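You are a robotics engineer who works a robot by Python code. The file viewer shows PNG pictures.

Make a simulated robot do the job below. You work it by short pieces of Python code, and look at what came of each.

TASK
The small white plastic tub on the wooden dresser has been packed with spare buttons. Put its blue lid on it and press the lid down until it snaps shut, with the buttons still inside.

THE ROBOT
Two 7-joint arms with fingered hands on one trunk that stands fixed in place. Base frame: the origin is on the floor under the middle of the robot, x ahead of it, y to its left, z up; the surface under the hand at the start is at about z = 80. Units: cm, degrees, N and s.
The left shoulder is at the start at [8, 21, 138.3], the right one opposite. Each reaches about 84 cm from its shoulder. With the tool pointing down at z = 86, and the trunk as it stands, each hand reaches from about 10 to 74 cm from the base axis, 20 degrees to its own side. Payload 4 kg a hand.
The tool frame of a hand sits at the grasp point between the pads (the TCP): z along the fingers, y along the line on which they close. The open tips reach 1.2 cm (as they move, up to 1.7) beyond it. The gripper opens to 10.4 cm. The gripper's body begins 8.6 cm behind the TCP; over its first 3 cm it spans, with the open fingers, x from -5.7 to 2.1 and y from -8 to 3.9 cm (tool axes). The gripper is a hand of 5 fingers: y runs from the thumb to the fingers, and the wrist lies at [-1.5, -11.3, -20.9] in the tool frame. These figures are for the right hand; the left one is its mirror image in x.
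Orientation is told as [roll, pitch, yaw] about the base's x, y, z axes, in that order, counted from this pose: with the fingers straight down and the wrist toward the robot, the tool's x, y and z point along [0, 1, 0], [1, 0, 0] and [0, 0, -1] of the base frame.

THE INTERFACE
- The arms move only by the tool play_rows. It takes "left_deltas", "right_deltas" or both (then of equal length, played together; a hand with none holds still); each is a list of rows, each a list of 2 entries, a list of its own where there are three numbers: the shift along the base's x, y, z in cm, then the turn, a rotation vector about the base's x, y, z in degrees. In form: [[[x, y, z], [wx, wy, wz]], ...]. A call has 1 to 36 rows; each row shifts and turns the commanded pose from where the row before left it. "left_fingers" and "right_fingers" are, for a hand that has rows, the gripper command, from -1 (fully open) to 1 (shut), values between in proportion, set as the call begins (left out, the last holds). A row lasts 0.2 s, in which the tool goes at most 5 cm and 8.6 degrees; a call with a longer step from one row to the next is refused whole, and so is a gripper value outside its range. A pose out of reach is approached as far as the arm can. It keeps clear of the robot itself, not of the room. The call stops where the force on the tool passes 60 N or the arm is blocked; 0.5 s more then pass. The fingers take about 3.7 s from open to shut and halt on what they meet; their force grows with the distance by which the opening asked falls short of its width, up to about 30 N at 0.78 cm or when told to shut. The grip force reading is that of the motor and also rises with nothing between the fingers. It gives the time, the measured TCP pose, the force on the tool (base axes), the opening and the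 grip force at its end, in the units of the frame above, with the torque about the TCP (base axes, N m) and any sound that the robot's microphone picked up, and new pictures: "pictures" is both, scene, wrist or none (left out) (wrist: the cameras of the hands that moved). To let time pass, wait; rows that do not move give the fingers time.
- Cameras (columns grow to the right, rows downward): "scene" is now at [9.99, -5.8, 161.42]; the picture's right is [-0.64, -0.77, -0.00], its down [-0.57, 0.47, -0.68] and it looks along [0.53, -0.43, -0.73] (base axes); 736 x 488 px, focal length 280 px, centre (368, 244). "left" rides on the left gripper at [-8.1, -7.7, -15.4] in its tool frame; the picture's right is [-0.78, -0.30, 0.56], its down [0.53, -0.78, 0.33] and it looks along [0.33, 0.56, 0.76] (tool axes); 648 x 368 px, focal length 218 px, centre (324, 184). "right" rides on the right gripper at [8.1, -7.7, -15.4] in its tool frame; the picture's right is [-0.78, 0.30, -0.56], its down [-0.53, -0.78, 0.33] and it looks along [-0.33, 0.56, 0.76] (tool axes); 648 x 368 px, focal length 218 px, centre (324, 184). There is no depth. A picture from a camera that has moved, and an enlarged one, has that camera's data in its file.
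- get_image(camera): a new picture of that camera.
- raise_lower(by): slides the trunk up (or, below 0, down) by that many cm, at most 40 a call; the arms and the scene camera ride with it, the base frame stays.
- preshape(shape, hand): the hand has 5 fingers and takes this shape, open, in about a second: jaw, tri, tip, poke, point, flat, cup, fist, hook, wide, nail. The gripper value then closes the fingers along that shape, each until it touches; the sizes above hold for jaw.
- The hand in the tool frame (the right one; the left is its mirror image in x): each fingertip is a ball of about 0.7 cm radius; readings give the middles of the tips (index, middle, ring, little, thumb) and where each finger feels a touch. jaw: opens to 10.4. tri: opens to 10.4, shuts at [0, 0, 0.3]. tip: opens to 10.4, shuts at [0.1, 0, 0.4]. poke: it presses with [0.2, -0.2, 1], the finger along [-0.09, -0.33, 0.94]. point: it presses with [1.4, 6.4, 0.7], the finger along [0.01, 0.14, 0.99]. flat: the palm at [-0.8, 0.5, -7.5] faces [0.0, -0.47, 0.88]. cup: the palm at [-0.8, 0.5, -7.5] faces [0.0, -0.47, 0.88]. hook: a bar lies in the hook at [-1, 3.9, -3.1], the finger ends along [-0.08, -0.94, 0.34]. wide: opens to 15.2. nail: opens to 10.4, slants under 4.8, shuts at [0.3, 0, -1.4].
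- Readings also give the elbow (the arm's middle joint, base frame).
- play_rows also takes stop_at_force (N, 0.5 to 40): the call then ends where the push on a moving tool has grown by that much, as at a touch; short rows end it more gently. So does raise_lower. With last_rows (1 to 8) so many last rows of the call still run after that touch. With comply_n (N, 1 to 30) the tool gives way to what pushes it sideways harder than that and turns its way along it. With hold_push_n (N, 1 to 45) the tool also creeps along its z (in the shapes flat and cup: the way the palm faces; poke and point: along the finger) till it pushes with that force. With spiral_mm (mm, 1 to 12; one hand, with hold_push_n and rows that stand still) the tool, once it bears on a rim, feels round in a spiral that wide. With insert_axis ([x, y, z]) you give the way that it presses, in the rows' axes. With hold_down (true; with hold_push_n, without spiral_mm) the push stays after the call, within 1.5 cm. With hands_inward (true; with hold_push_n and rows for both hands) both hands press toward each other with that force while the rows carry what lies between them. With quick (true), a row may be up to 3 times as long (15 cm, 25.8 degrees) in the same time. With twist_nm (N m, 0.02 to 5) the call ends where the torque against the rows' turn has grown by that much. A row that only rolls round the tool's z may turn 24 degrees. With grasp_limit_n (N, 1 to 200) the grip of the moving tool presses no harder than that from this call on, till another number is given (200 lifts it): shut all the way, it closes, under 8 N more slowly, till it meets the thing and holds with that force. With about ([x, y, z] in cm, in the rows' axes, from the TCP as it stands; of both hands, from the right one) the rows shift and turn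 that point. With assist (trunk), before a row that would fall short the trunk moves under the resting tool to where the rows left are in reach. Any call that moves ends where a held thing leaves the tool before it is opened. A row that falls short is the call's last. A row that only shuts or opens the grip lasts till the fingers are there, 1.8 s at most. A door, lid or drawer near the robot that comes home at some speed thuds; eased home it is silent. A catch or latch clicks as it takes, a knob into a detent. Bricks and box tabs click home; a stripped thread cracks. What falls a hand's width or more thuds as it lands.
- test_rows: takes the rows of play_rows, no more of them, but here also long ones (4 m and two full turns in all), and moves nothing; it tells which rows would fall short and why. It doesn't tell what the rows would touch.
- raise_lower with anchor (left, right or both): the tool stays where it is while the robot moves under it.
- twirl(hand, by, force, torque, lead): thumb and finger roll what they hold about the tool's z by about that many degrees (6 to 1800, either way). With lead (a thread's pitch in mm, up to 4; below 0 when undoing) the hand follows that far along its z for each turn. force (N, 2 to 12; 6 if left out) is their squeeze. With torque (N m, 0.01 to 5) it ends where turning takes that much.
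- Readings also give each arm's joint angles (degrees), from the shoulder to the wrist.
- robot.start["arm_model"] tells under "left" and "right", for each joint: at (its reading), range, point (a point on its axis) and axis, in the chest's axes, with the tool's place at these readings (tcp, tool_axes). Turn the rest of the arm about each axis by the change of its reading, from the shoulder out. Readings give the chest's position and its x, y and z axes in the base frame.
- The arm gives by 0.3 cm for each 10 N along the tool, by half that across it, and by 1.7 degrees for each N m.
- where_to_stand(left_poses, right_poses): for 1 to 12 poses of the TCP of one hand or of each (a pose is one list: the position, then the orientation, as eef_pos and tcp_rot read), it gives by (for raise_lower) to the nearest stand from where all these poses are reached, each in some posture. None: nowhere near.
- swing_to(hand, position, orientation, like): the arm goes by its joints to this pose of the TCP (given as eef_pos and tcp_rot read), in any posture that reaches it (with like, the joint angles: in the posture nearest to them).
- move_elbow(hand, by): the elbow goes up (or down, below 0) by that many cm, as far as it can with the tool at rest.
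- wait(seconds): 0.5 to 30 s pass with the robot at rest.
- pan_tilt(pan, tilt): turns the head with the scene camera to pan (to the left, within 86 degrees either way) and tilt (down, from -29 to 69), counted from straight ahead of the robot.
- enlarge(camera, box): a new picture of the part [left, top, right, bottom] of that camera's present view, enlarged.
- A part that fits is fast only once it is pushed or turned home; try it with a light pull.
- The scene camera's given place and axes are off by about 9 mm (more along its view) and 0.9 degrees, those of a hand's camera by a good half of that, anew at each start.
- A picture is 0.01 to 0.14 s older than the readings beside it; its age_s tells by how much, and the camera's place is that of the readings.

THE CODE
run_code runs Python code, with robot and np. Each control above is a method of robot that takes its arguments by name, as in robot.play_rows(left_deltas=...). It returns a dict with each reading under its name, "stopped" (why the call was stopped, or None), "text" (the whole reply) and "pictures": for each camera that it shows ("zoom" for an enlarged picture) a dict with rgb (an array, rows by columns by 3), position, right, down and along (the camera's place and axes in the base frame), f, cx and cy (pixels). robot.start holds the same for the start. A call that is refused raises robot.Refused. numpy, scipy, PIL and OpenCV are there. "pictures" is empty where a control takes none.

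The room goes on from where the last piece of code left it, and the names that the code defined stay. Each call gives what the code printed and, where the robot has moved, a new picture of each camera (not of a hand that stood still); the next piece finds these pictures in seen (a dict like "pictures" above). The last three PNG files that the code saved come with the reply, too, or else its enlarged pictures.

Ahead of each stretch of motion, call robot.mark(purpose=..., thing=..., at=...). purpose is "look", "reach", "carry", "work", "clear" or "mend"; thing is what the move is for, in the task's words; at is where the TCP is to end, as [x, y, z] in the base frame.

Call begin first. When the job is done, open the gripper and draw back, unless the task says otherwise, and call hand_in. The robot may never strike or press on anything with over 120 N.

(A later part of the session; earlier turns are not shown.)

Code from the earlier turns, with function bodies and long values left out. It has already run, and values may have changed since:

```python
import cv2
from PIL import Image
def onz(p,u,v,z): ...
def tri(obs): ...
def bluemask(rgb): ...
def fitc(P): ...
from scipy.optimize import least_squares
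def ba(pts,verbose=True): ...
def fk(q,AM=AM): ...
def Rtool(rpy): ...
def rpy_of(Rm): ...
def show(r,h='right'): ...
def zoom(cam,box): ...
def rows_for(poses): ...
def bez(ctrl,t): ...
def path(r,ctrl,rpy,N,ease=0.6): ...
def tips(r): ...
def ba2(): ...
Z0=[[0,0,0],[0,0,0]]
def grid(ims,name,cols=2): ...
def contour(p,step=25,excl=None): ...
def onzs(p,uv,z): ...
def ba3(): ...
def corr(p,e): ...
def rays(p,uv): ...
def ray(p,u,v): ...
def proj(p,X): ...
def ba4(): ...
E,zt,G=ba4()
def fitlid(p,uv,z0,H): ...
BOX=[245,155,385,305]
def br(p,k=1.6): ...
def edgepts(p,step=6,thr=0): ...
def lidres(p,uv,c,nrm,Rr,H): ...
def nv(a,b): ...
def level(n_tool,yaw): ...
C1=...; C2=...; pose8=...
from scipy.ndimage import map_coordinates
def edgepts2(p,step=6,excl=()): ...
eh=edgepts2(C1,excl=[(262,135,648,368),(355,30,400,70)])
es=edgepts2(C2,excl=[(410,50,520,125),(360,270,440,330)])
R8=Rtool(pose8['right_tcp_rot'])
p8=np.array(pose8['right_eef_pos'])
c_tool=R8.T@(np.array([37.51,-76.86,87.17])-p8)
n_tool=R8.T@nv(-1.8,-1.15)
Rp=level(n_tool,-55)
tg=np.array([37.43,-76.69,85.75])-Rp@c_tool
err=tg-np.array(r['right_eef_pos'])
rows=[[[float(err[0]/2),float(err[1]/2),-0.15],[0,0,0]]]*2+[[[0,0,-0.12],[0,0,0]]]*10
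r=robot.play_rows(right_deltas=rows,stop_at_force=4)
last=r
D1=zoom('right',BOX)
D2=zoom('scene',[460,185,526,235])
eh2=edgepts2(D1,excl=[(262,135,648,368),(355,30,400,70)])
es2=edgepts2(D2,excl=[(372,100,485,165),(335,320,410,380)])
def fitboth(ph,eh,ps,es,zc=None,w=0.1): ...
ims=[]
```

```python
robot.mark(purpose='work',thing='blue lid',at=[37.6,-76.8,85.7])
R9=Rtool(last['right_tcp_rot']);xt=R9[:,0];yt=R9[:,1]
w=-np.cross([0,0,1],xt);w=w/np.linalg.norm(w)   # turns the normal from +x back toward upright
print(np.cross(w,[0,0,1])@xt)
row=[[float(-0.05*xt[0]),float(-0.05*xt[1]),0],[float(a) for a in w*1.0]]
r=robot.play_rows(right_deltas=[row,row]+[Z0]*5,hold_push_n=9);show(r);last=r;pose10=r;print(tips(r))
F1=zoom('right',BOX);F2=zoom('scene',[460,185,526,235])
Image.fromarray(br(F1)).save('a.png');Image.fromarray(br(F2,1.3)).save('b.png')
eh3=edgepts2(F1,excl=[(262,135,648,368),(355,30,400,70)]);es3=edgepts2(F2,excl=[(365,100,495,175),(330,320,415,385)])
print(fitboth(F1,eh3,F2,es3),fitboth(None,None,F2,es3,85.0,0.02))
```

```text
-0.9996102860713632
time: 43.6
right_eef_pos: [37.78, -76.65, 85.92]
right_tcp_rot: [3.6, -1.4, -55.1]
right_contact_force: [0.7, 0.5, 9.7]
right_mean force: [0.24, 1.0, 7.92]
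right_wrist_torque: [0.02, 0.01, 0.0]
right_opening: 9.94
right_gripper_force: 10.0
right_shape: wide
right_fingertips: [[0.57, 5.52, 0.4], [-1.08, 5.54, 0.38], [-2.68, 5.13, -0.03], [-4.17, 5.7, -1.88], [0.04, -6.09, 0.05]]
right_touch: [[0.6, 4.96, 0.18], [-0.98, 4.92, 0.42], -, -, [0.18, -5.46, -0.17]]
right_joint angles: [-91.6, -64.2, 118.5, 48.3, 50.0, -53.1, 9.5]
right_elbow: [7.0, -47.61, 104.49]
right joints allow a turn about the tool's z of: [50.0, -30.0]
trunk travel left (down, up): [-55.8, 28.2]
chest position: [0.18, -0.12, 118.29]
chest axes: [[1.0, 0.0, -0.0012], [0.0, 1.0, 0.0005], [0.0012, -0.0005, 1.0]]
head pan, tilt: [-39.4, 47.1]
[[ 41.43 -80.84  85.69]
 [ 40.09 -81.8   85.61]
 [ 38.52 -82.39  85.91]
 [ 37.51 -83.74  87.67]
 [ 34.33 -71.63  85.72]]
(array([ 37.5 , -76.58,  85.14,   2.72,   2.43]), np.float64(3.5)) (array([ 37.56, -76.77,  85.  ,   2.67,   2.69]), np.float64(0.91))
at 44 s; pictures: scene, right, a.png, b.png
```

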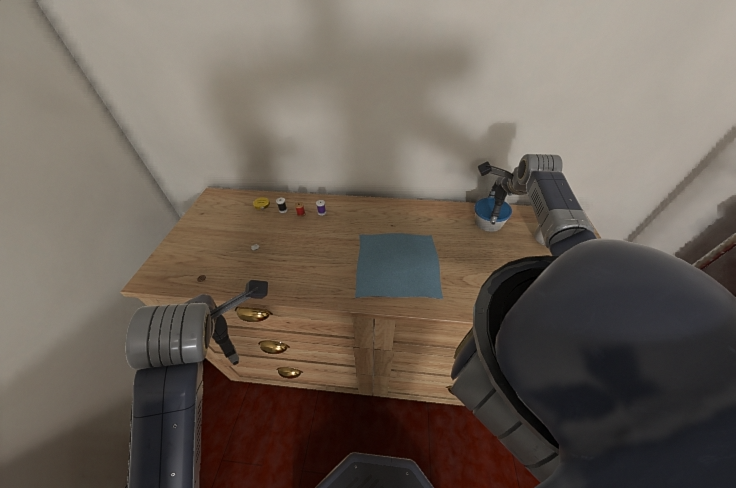

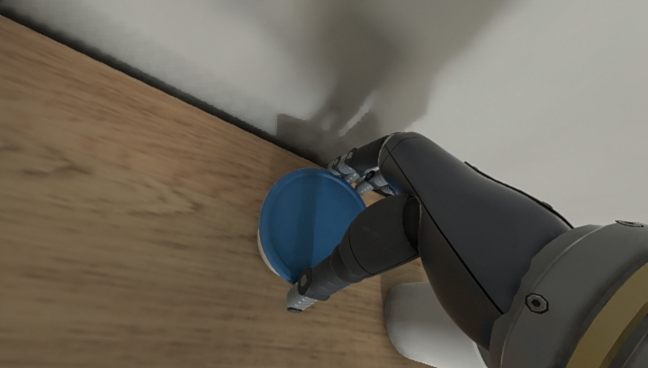

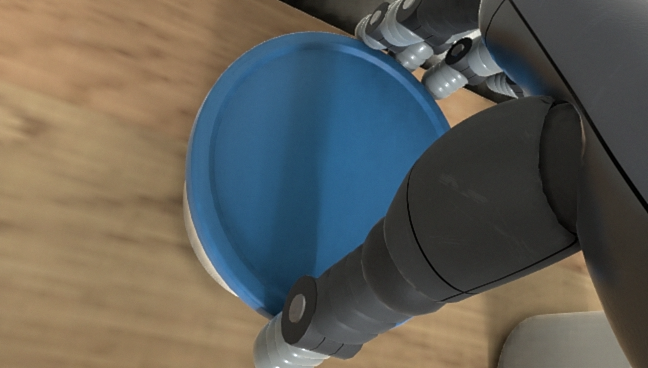

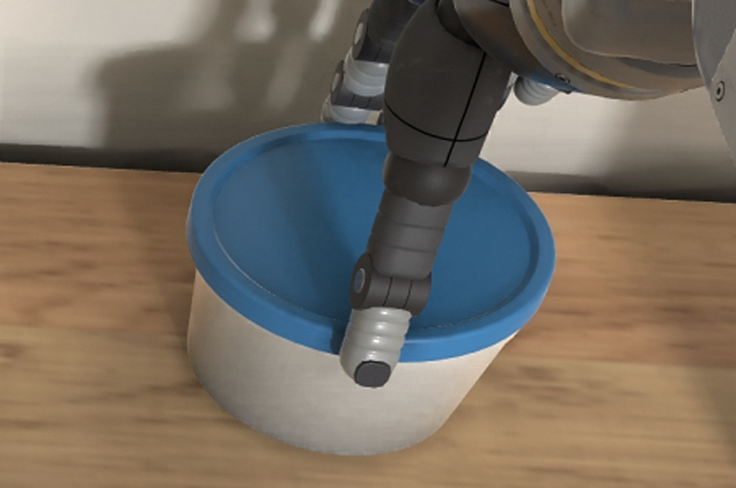

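```python
robot.mark(purpose='work',thing='blue lid',at=[37.45,-76.85,85.6])
def rw(dx,dz): return [[float(dx*0.82),float(dx*0.57),dz],[0,0,0]]
r=robot.play_rows(right_deltas=[rw(0,0.25),rw(-0.08,0.2),rw(-0.15,0),rw(-0.15,0)]);print(r['right_eef_pos'],r['right_contact_force'],r['stopped'])
r=robot.play_rows(right_deltas=[rw(0,-0.15)]*3+[Z0]*4,hold_push_n=9);show(r);last=r;pose11=r;print(tips(r))
F1=zoom('right',BOX);F2=zoom('scene',[460,185,526,235])
Image.fromarray(br(F1)).save('a.png');Image.fromarray(br(F2,1.3)).save('b.png')
eh3=edgepts2(F1,excl=[(262,135,648,368),(355,30,400,70)]);es3=edgepts2(F2,excl=[(365,100,505,185),(330,320,425,385)])
print(fitboth(F1,eh3,F2,es3),fitboth(None,None,F2,es3,85.0,0.02))
```

```text
[37.34, -76.97, 86.06] [0.1, -0.2, 3.4] None
time: 46.1
right_eef_pos: [37.34, -77.13, 85.66]
right_tcp_rot: [3.6, -1.6, -55.0]
right_contact_force: [-0.3, 1.8, 9.1]
right_mean force: [-0.35, 1.08, 9.07]
right_wrist_torque: [0.14, 0.1, 0.0]
right_opening: 10.08
right_gripper_force: 10.0
right_shape: wide
right_fingertips: [[0.57, 5.52, 0.4], [-1.13, 5.44, 0.44], [-2.72, 4.98, 0.03], [-4.17, 5.7, -1.88], [-0.03, -6.17, 0.08]]
right_touch: [[0.61, 4.86, 0.15], [-1.03, 4.89, 0.49], -, -, [-0.02, -5.54, -0.12]]
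right_joint angles: [-91.5, -64.2, 118.5, 47.5, 50.5, -52.6, 8.7]
right_elbow: [7.17, -47.5, 104.5]
right joints allow a turn about the tool's z of: [50.0, -30.0]
trunk travel left (down, up): [-55.8, 28.2]
chest position: [0.21, -0.05, 118.22]
chest axes: [[1.0, 0.0, -0.0011], [0.0, 1.0, 0.0005], [0.0011, -0.0005, 1.0]]
head pan, tilt: [-39.4, 47.1]
[[ 41.   -81.32  85.45]
 [ 39.57 -82.23  85.3 ]
 [ 37.98 -82.77  85.6 ]
 [ 37.08 -84.22  87.43]
 [ 33.78 -72.09  85.41]]
(array([ 37.16, -76.8 ,  84.88,  -0.11,  -0.09]), np.float64(5.6)) (array([ 37.2 , -76.87,  84.83,  -0.13,   0.05]), np.float64(0.98))
at 46 s; pictures: scene, a.png, b.png
```

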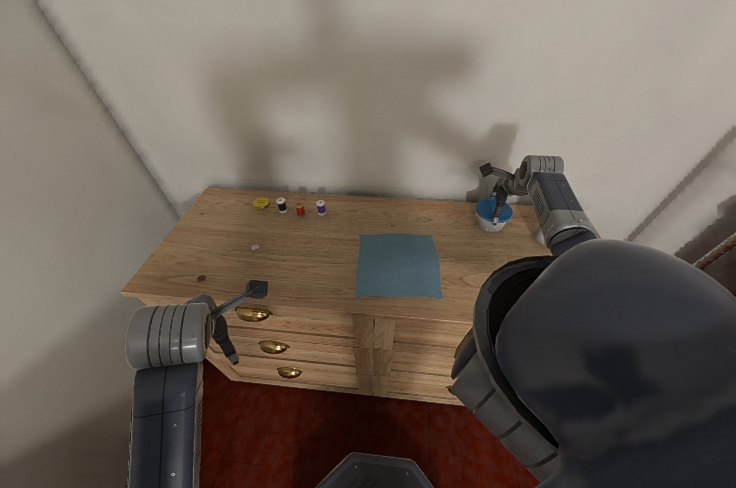

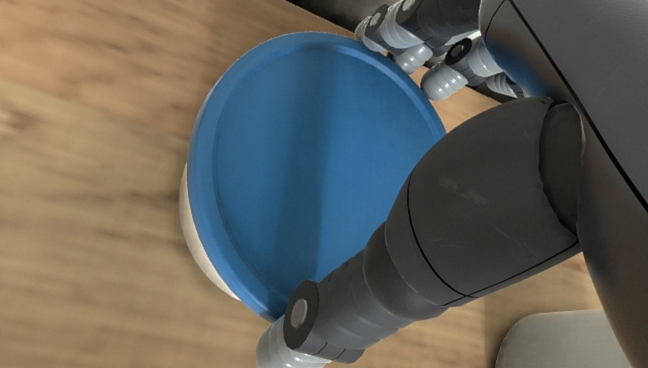

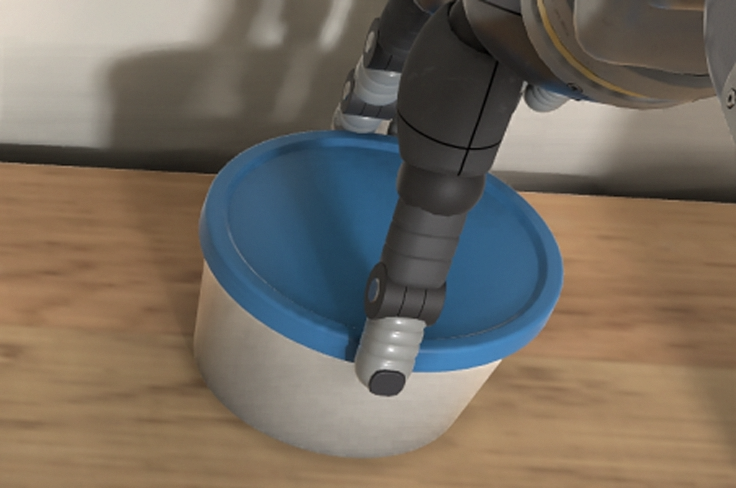

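```python
preF1,preF2=F1,F2
lidc=np.array([37.17,-76.85,0])
Rq=Rtool([0,-2,-55]);tg=lidc-Rq@[-0.2,0.35,0];tg[2]=87.7
robot.mark(purpose='clear',thing='blue lid',at=[37.3,-77.0,88.0])
r=robot.play_rows(right_deltas=[rw(0,0.12),rw(0,0.1),Z0],right_fingers=-0.55);print(r['right_opening'],r.get('right_touch'),r['right_contact_force'],r['stopped']);last=r
if r['right_opening']>11 and not r['stopped']:
    rows=path(last,[[37.3,-77.0,87.9]],[2,-1.8,-55],3,ease=0.3)
    r=robot.play_rows(right_deltas=rows);last=r
    robot.mark(purpose='reach',thing='blue lid',at=[float(tg[0]),float(tg[1]),86.6])
    rows=path(last,[[37.25,-76.8,88.5],tg+[0,0,0.4],tg],[0,-2,-55],16,ease=0)
    r=robot.play_rows(right_deltas=rows,right_fingers=1);show(r);last=r;print(tips(r))
    H1=zoom('right',BOX);H2=zoom('scene',[460,185,526,235])
    Image.fromarray(br(H1)).save('a.png');Image.fromarray(br(H2,1.3)).save('b.png')
```

```text
12.44 None [-0.4, -0.3, -0.4] None
max step 0.99 0.64
max step 0.08 0.13
time: 51.9
right_eef_pos: [37.24, -76.51, 87.62]
right_tcp_rot: [0.1, -1.7, -55.3]
right_contact_force: [-0.9, -0.4, 0.6]
right_wrist_torque: [-0.02, 0.03, 0.02]
right_opening: 0.51
right_gripper_force: 0.0
right_shape: wide
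right_fingertips: [[0.63, 0.48, 0.44], [-1.1, 0.94, 0.39], [-2.65, 1.11, 0.02], [-4.29, 0.6, -1.26], [0.12, -1.38, 0.31]]
right_joint angles: [-89.7, -65.3, 115.9, 53.8, 46.3, -56.1, 14.2]
right_elbow: [6.25, -48.05, 105.09]
right joints allow a turn about the tool's z of: [50.0, -40.0]
trunk travel left (down, up): [-55.8, 28.2]
chest position: [0.13, -0.18, 118.31]
chest axes: [[1.0, 0.0, -0.0018], [0.0, 1.0, 0.0021], [0.0018, -0.0021, 1.0]]
head pan, tilt: [-39.4, 47.1]
[[ 38.04 -76.56  87.2 ]
 [ 36.88 -77.92  87.26]
 [ 35.69 -78.93  87.63]
 [ 34.03 -79.42  88.89]
 [ 36.56 -75.31  87.27]]
at 52 s; pictures: scene, right, a.png, b.png
```

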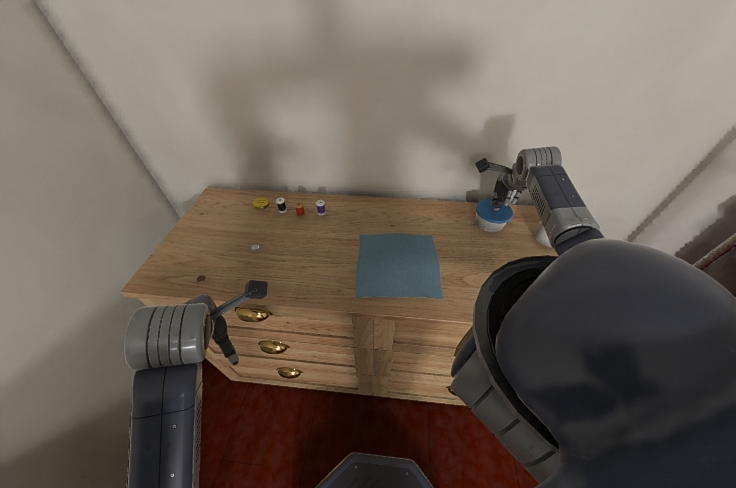

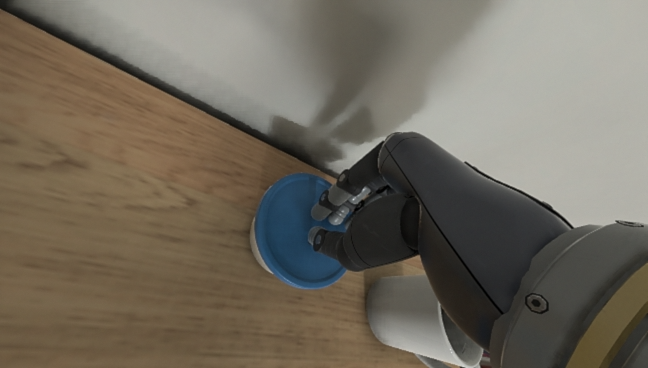

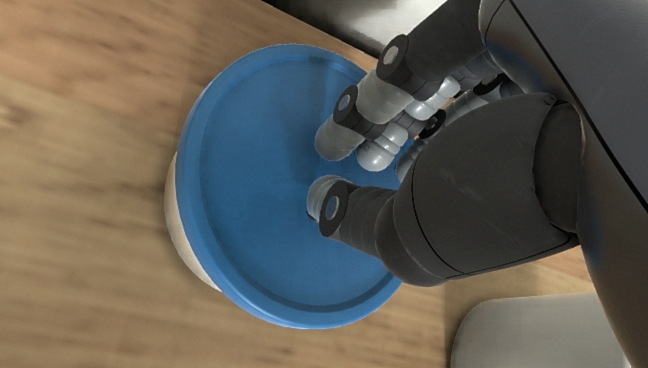

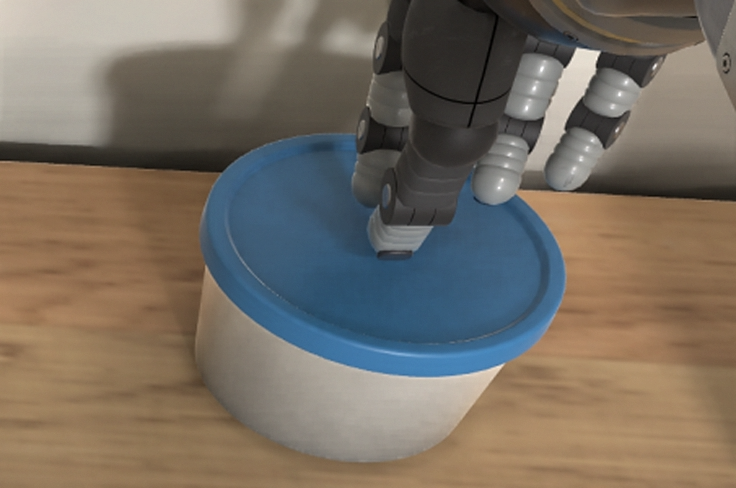

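```python
ehH=edgepts2(H1,excl=[(362,60,648,290)]);esH=edgepts2(H2,excl=[(348,100,525,205)])
print('before',fitboth(H1,ehH,H2,esH))
robot.mark(purpose='work',thing='blue lid',at=[37.25,-76.6,86.3])
r=robot.play_rows(right_deltas=[[[0,-0.05,-0.3],[0,0,0]]]*3+[Z0]*8,hold_push_n=30);show(r);last=r;print(tips(r))
J1=zoom('right',BOX);J2=zoom('scene',[460,185,526,235])
Image.fromarray(br(J1)).save('a.png');Image.fromarray(br(J2,1.3)).save('b.png')
ehJ=edgepts2(J1,excl=[(362,40,648,310)]);esJ=edgepts2(J2,excl=[(335,100,600,230)])
print('after',fitboth(J1,ehJ,J2,esJ))
```

```text
before (array([ 36.9 , -76.34,  85.09,   0.  ,  -0.37]), np.float64(8.71))
time: 54.4
right_eef_pos: [37.28, -76.69, 86.74]
right_tcp_rot: [0.5, -3.5, -54.9]
right_contact_force: [-2.5, 1.0, 29.1]
right_mean force: [-1.85, 2.01, 28.5]
right_wrist_torque: [0.09, -0.11, 0.0]
right_opening: 0.01
right_gripper_force: 10.6
right_shape: wide
right_fingertips: [[0.59, 0.44, 0.43], [-1.06, 0.15, 0.36], [-2.77, 0.31, 0.05], [-4.29, 0.6, -1.26], [0.07, -0.33, 0.2]]
right_touch: [[0.67, 0.39, 0.83], -, -, -, [0.24, -0.44, 0.72]]
right_joint angles: [-90.3, -64.2, 115.5, 51.7, 46.3, -52.3, 13.2]
right_elbow: [6.53, -47.77, 104.62]
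right joints allow a turn about the tool's z of: [50.0, -40.0]
trunk travel left (down, up): [-55.8, 28.2]
chest position: [-0.08, 0.26, 118.28]
chest axes: [[1.0, 0.0, 0.0006], [0.0, 1.0, -0.0025], [-0.0006, 0.0025, 1.0]]
head pan, tilt: [-39.4, 47.1]
heard: snap
[[ 38.03 -76.73  86.34]
 [ 36.51 -77.44  86.38]
 [ 35.19 -78.54  86.68]
 [ 34.06 -79.59  88.  ]
 [ 37.16 -76.39  86.52]]
after (array([ 37.39, -77.03,  84.86,   0.09,  -0.02]), np.float64(1.21))
at 54 s; pictures: scene, right, a.png, b.png
```

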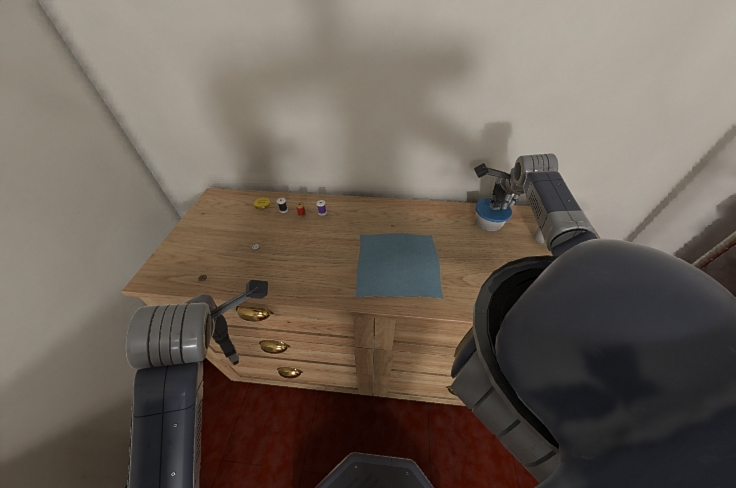

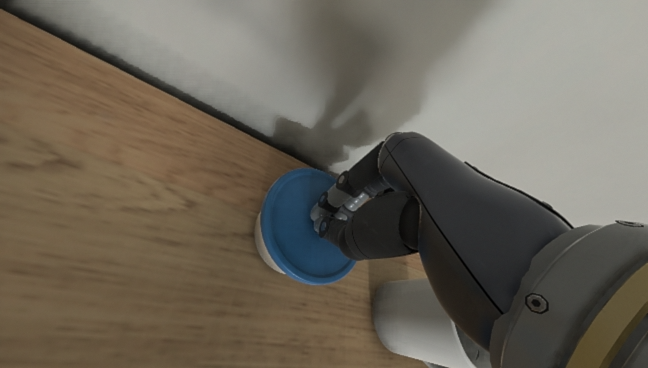

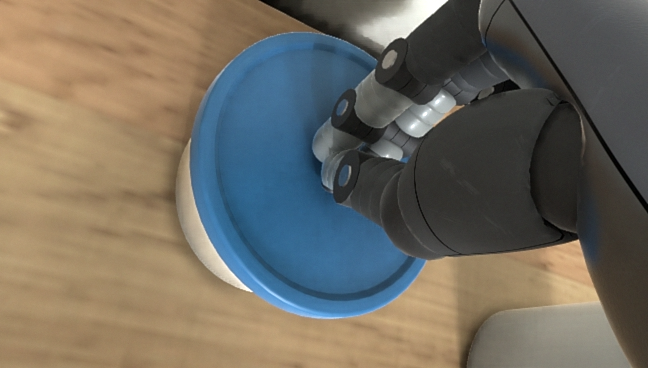

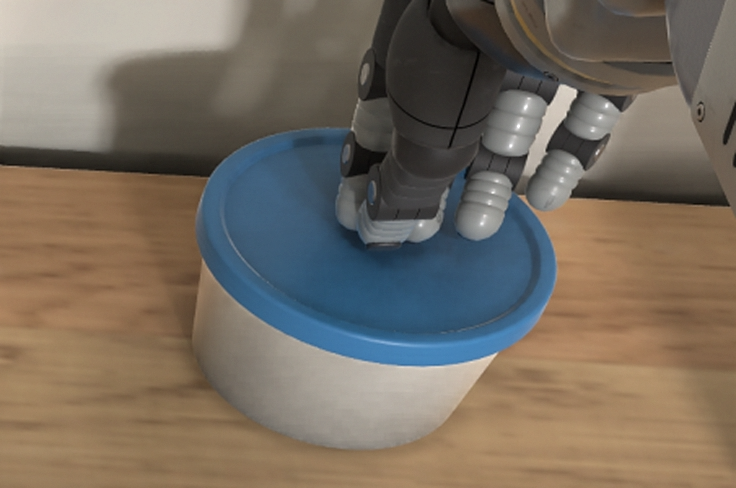

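```python
robot.mark(purpose='work',thing='blue lid',at=[37.55,-77.0,85.7])
rows=path(last,[[37.35,-76.75,87.9]],[0,-2,-55],3,ease=0.3)
rows=[[[0,0,0.45],[0,0,0]]]*2+rows
r=robot.play_rows(right_deltas=rows);last=r;print(r['right_eef_pos'],r['right_tcp_rot'],r['right_contact_force'],r['stopped'])
if np.linalg.norm(r['right_contact_force'])<2.5:
    rows=path(last,[[37.45,-76.9,88.2],[37.55,-77.0,87.4]],[0,-1.3,-55],16,ease=0)
    r=robot.play_rows(right_deltas=rows,right_fingers=-0.58);show(r);last=r;print(tips(r))
K1=zoom('right',BOX);K2=zoom('scene',[460,185,526,235])
Image.fromarray(br(K1)).save('a.png');Image.fromarray(br(K2,1.3)).save('b.png')
ehK=edgepts2(K1,excl=[(270,150,648,368)]);esK=edgepts2(K2,excl=[(365,100,505,185),(345,300,440,385)])
print('after',fitboth(K1,ehK,K2,esK),fitboth(K1,ehK,K2,esK,84.85,0.01))
```

```text
max step 0.44 0.6
[37.25, -76.73, 86.85] [-0.1, -0.5, -55.3] [0.9, 0.1, 2.0] None
max step 0.16 0.05
time: 59.4
right_eef_pos: [37.56, -77.03, 87.16]
right_tcp_rot: [-0.6, -1.2, -54.9]
right_contact_force: [-0.6, -1.0, 0.2]
right_wrist_torque: [0.02, 0.01, 0.0]
right_opening: 11.9
right_gripper_force: 0.0
right_shape: wide
right_fingertips: [[0.63, 6.7, -0.19], [-1.1, 6.63, 0.0], [-2.74, 6.73, -0.52], [-4.48, 6.41, -2.38], [0.08, -6.73, -0.31]]
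right_joint angles: [-91.5, -66.5, 115.1, 50.4, 47.7, -55.1, 12.8]
right_elbow: [6.95, -48.03, 105.61]
right joints allow a turn about the tool's z of: [40.0, -30.0]
trunk travel left (down, up): [-55.8, 28.2]
chest position: [0.24, -0.25, 118.31]
chest axes: [[1.0, 0.0, -0.0018], [0.0, 1.0, 0.0021], [0.0018, -0.0021, 1.0]]
head pan, tilt: [-39.4, 47.1]
[[ 41.93 -82.14  87.48]
 [ 40.47 -83.09  87.31]
 [ 39.19 -84.1   87.85]
 [ 37.57 -84.79  89.72]
 [ 33.76 -71.47  87.33]]
after (array([ 37.42, -75.7 ,  89.21,   2.26,  -2.13]), np.float64(24.3)) (array([ 40.13, -81.51,  84.67,  -0.02,  -0.05]), np.float64(9.7))
at 59 s; pictures: scene, right, a.png, b.png
```

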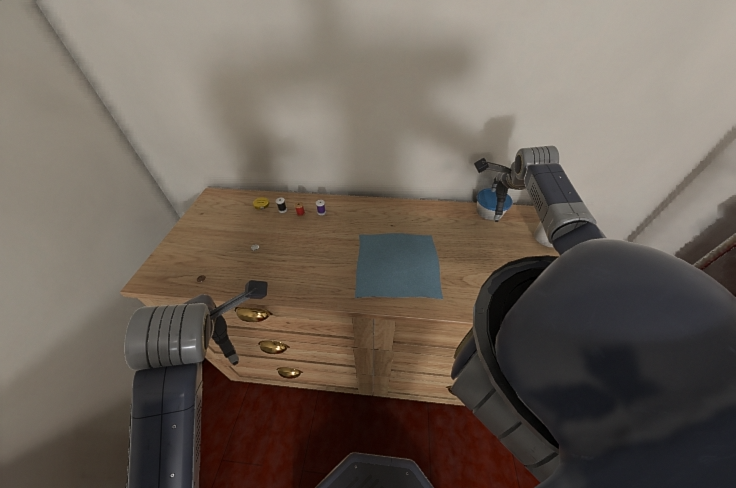

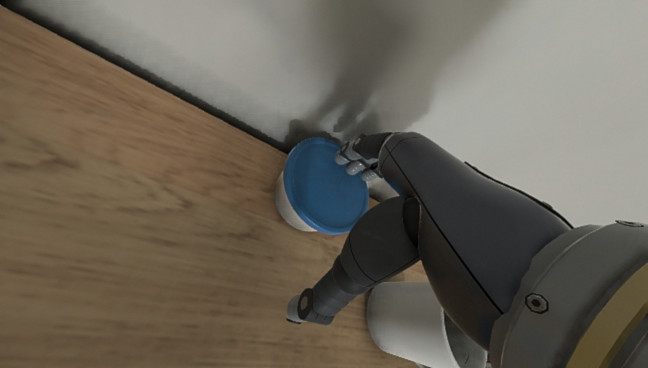

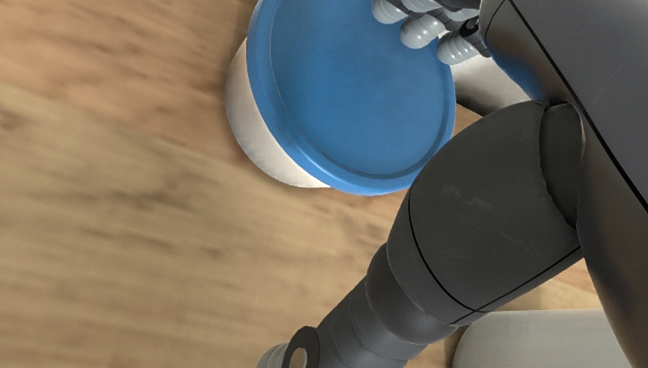

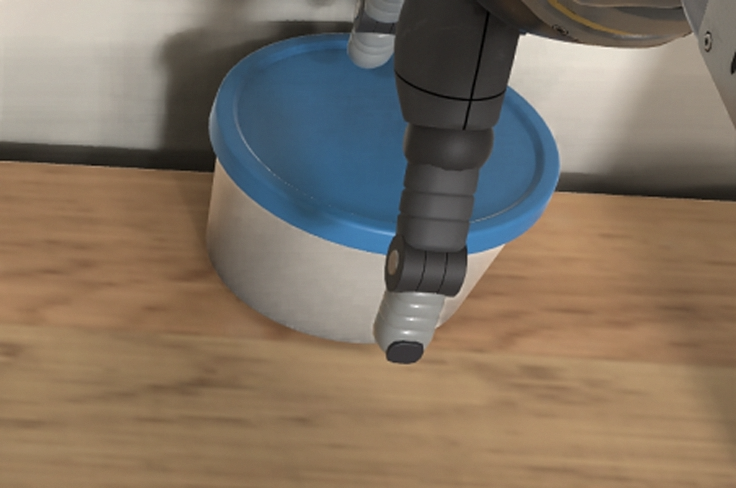

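```python
K3=zoom('right',[262,125,392,245]);K4=zoom('scene',[460,178,526,228])
def basepts(p,c,skip=()):
    P=corr(p,E['s']);g=cv2.GaussianBlur(p['rgb'].astype(np.float32),(0,0),1.0);d=g[...,2]/(g[...,0]+1);out=[]
    for a in np.radians(np.arange(50,172,4)):
        q=proj(P,[c[0]+4.06*np.cos(a),c[1]+4.06*np.sin(a),zt]);cen=proj(P,[c[0],c[1],zt]);nn=(q-cen)/np.linalg.norm(q-cen)
        if any(a0<q[0]<a1 for a0,a1 in skip): continue
        ts=np.arange(-16,16,0.25);v=map_coordinates(d,[q[1]+ts*nn[1]-.5,q[0]+ts*nn[0]-.5],order=1)
        i=np.argmin(v[8:]-v[:-8])+4;out.append(q+nn*ts[i])
    return np.array(out)
esK4=edgepts2(K4,excl=[(340,0,520,175),(380,280,475,400)])
ims=[]
for nm,p,e,c,sk in (('9N seated',preF2,es3,(37.1,-76.85),()),('free, before',H2,esH,(37.0,-76.7),()),('pressed',J2,esJ,(37.3,-77.1),()),('now',K4,esK4,(40.05,-81.5),[(365,460)])):
    P=corr(p,E['s']);b=basepts(p,c,sk);B=onzs(P,b,zt)
    cb=least_squares(lambda x:np.linalg.norm(B[:,:2]-x,axis=1)-4.1,c,loss='cauchy',f_scale=0.05).x
    s=least_squares(lambda x:lidres(P,e,np.r_[cb+x[3]*np.array([.93,.36]),x[0]],nv(x[1],x[2]),5.19,0.77),[84.8,0,0,0],loss='cauchy',f_scale=0.03)
    print(nm,'base',cb,'lid z, tilts, side offset',s.x)
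    im=br(p,1.3).copy()
    for u,v in np.r_[b,e]: cv2.circle(im,(int(u),int(v)),1,(255,0,0),-1)
    ims.append(im)
grid(ims,'a.png');Image.fromarray(br(K3)).save('b.png')
```

```text
9N seated base [ 37.1  -76.84] lid z, tilts, side offset [84.83 -0.11  0.02 -0.02]
free, before base [ 36.94 -76.67] lid z, tilts, side offset [84.81 -0.08  0.   -0.  ]
pressed base [ 37.33 -77.2 ] lid z, tilts, side offset [84.71 -0.02  0.04  0.02]
now base [ 39.96 -81.45] lid z, tilts, side offset [84.7  -0.02 -0.19  0.05]
at 59 s; pictures: a.png, b.png
```

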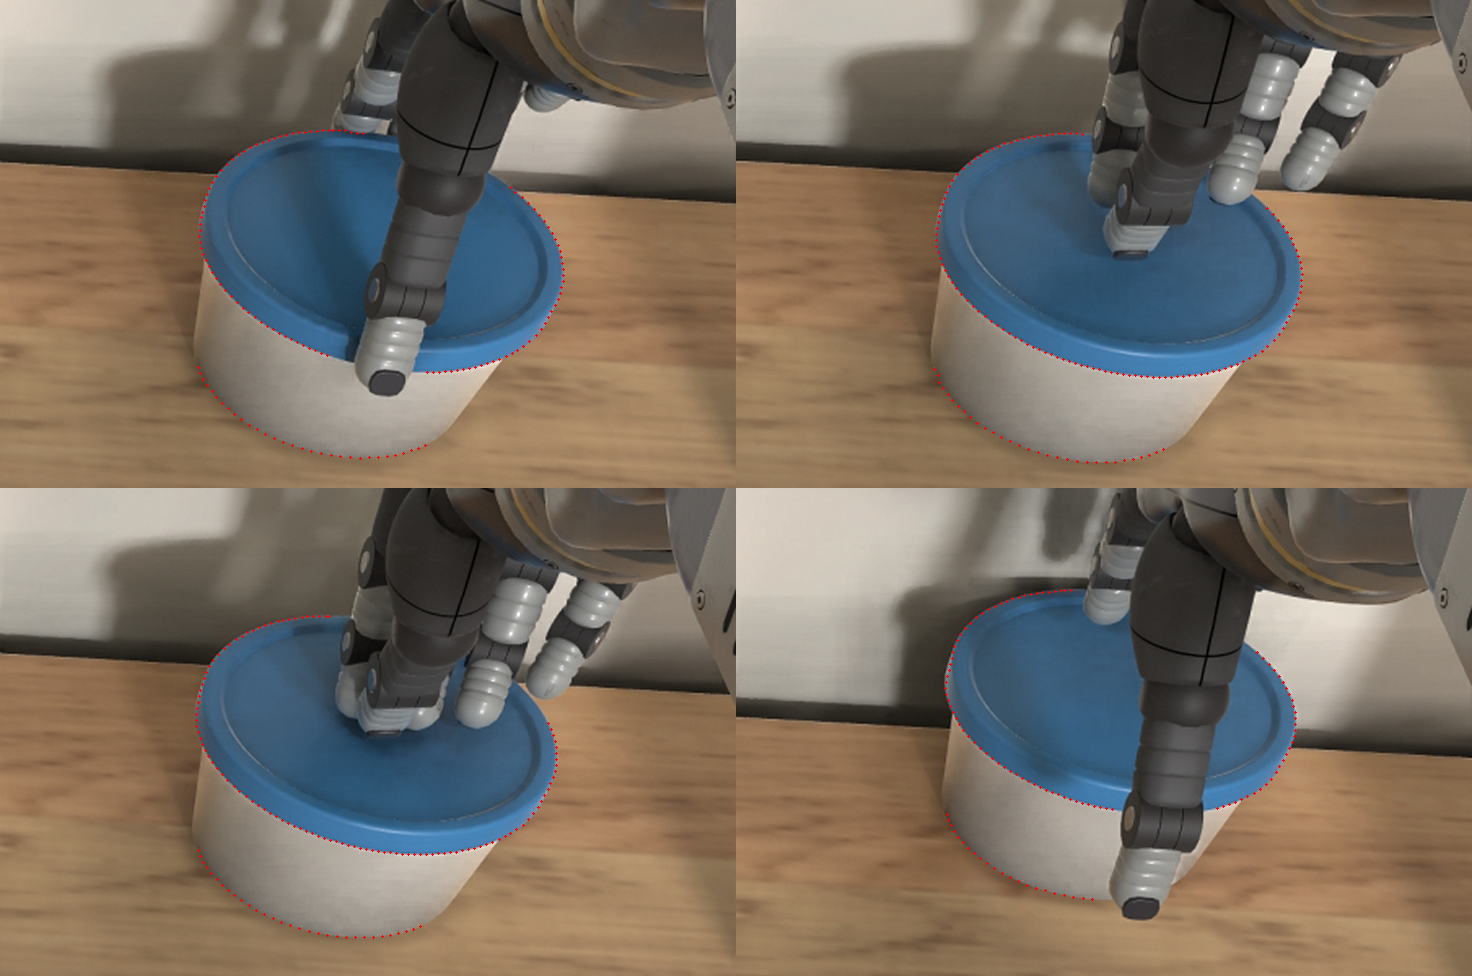

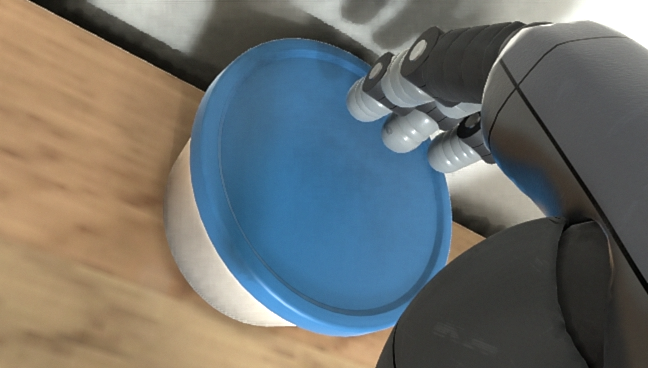

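```python
robot.mark(purpose='clear',thing='blue lid',at=[25.0,-60.0,96.0])
rows=path(last,[[36,-74.8,94],[25,-60,96]],[0,0,-55],11)
r=robot.play_rows(right_deltas=rows,right_fingers=-1);show(r);last=r
M1=zoom('scene',[455,175,595,265]);M2=zoom('right',[250,20,450,180])
```

```text
max step 3.12 0.16
time: 62.1
right_eef_pos: [24.96, -60.01, 96.14]
right_tcp_rot: [-0.1, -0.6, -55.1]
right_contact_force: [0.6, -0.4, -0.3]
right_wrist_torque: [-0.01, 0.01, -0.01]
right_opening: 15.1
right_gripper_force: 0.2
right_shape: wide
right_fingertips: [[0.57, 8.31, -1.4], [-1.17, 8.25, -1.31], [-2.7, 8.3, -1.72], [-4.53, 7.75, -3.88], [0.01, -8.4, -1.46]]
right_joint angles: [-61.8, -51.3, 120.5, 109.3, 41.3, -90.2, 19.2]
right_elbow: [-4.38, -40.31, 98.69]
right joints allow a turn about the tool's z of: [50.0, -100.0]
trunk travel left (down, up): [-55.8, 28.2]
chest position: [0.18, -0.18, 118.25]
chest axes: [[1.0, 0.0, -0.0013], [0.0, 1.0, 0.0015], [0.0013, -0.0015, 1.0]]
head pan, tilt: [-39.4, 47.1]
at 62 s; pictures: scene, right, 128_zoom.png, 129_zoom.png
```

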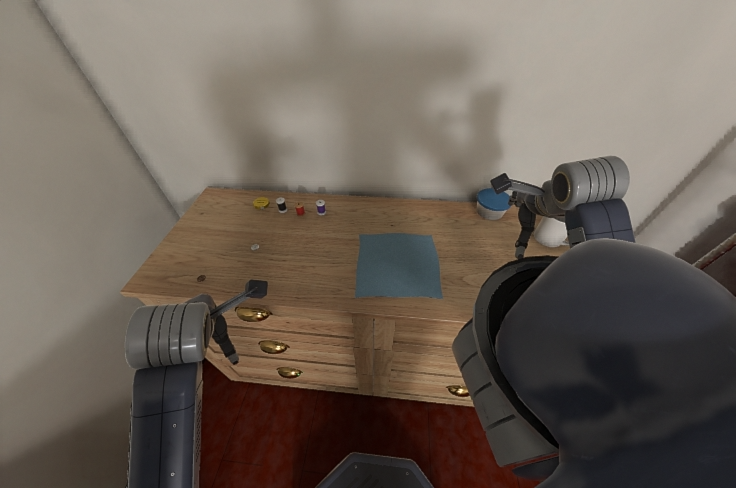

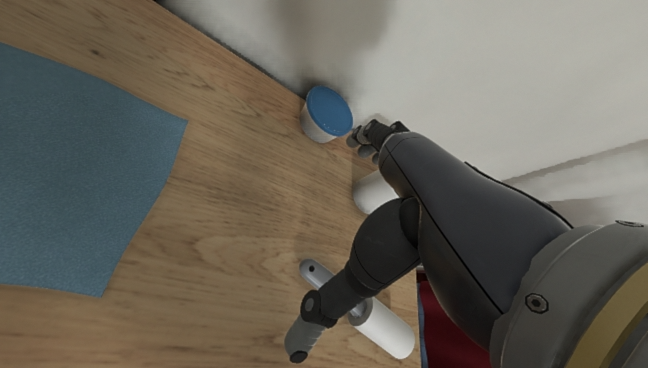

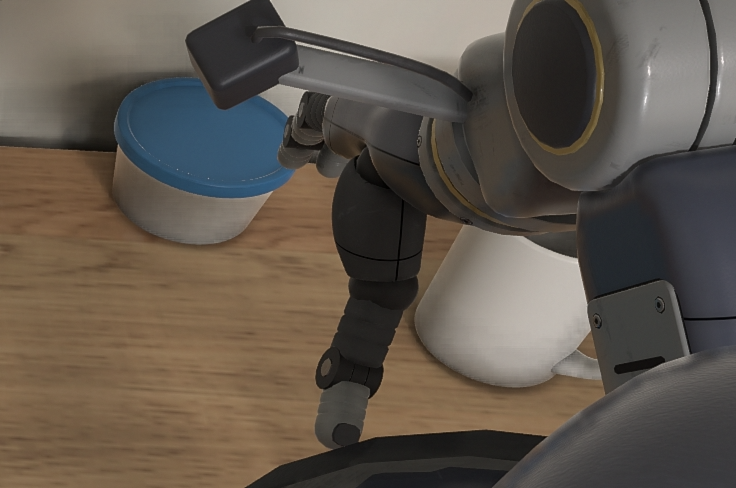

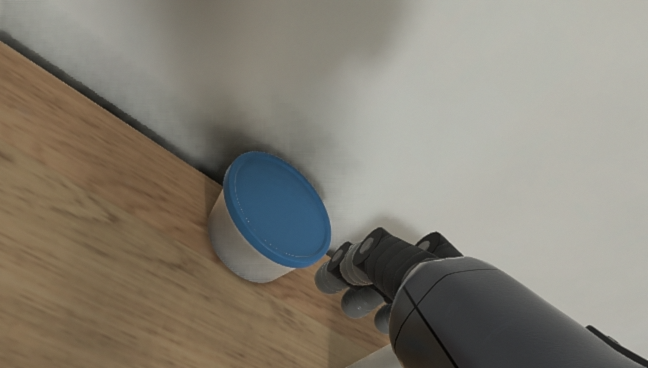

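Request:
hand_in()

```text
Handed in.
```

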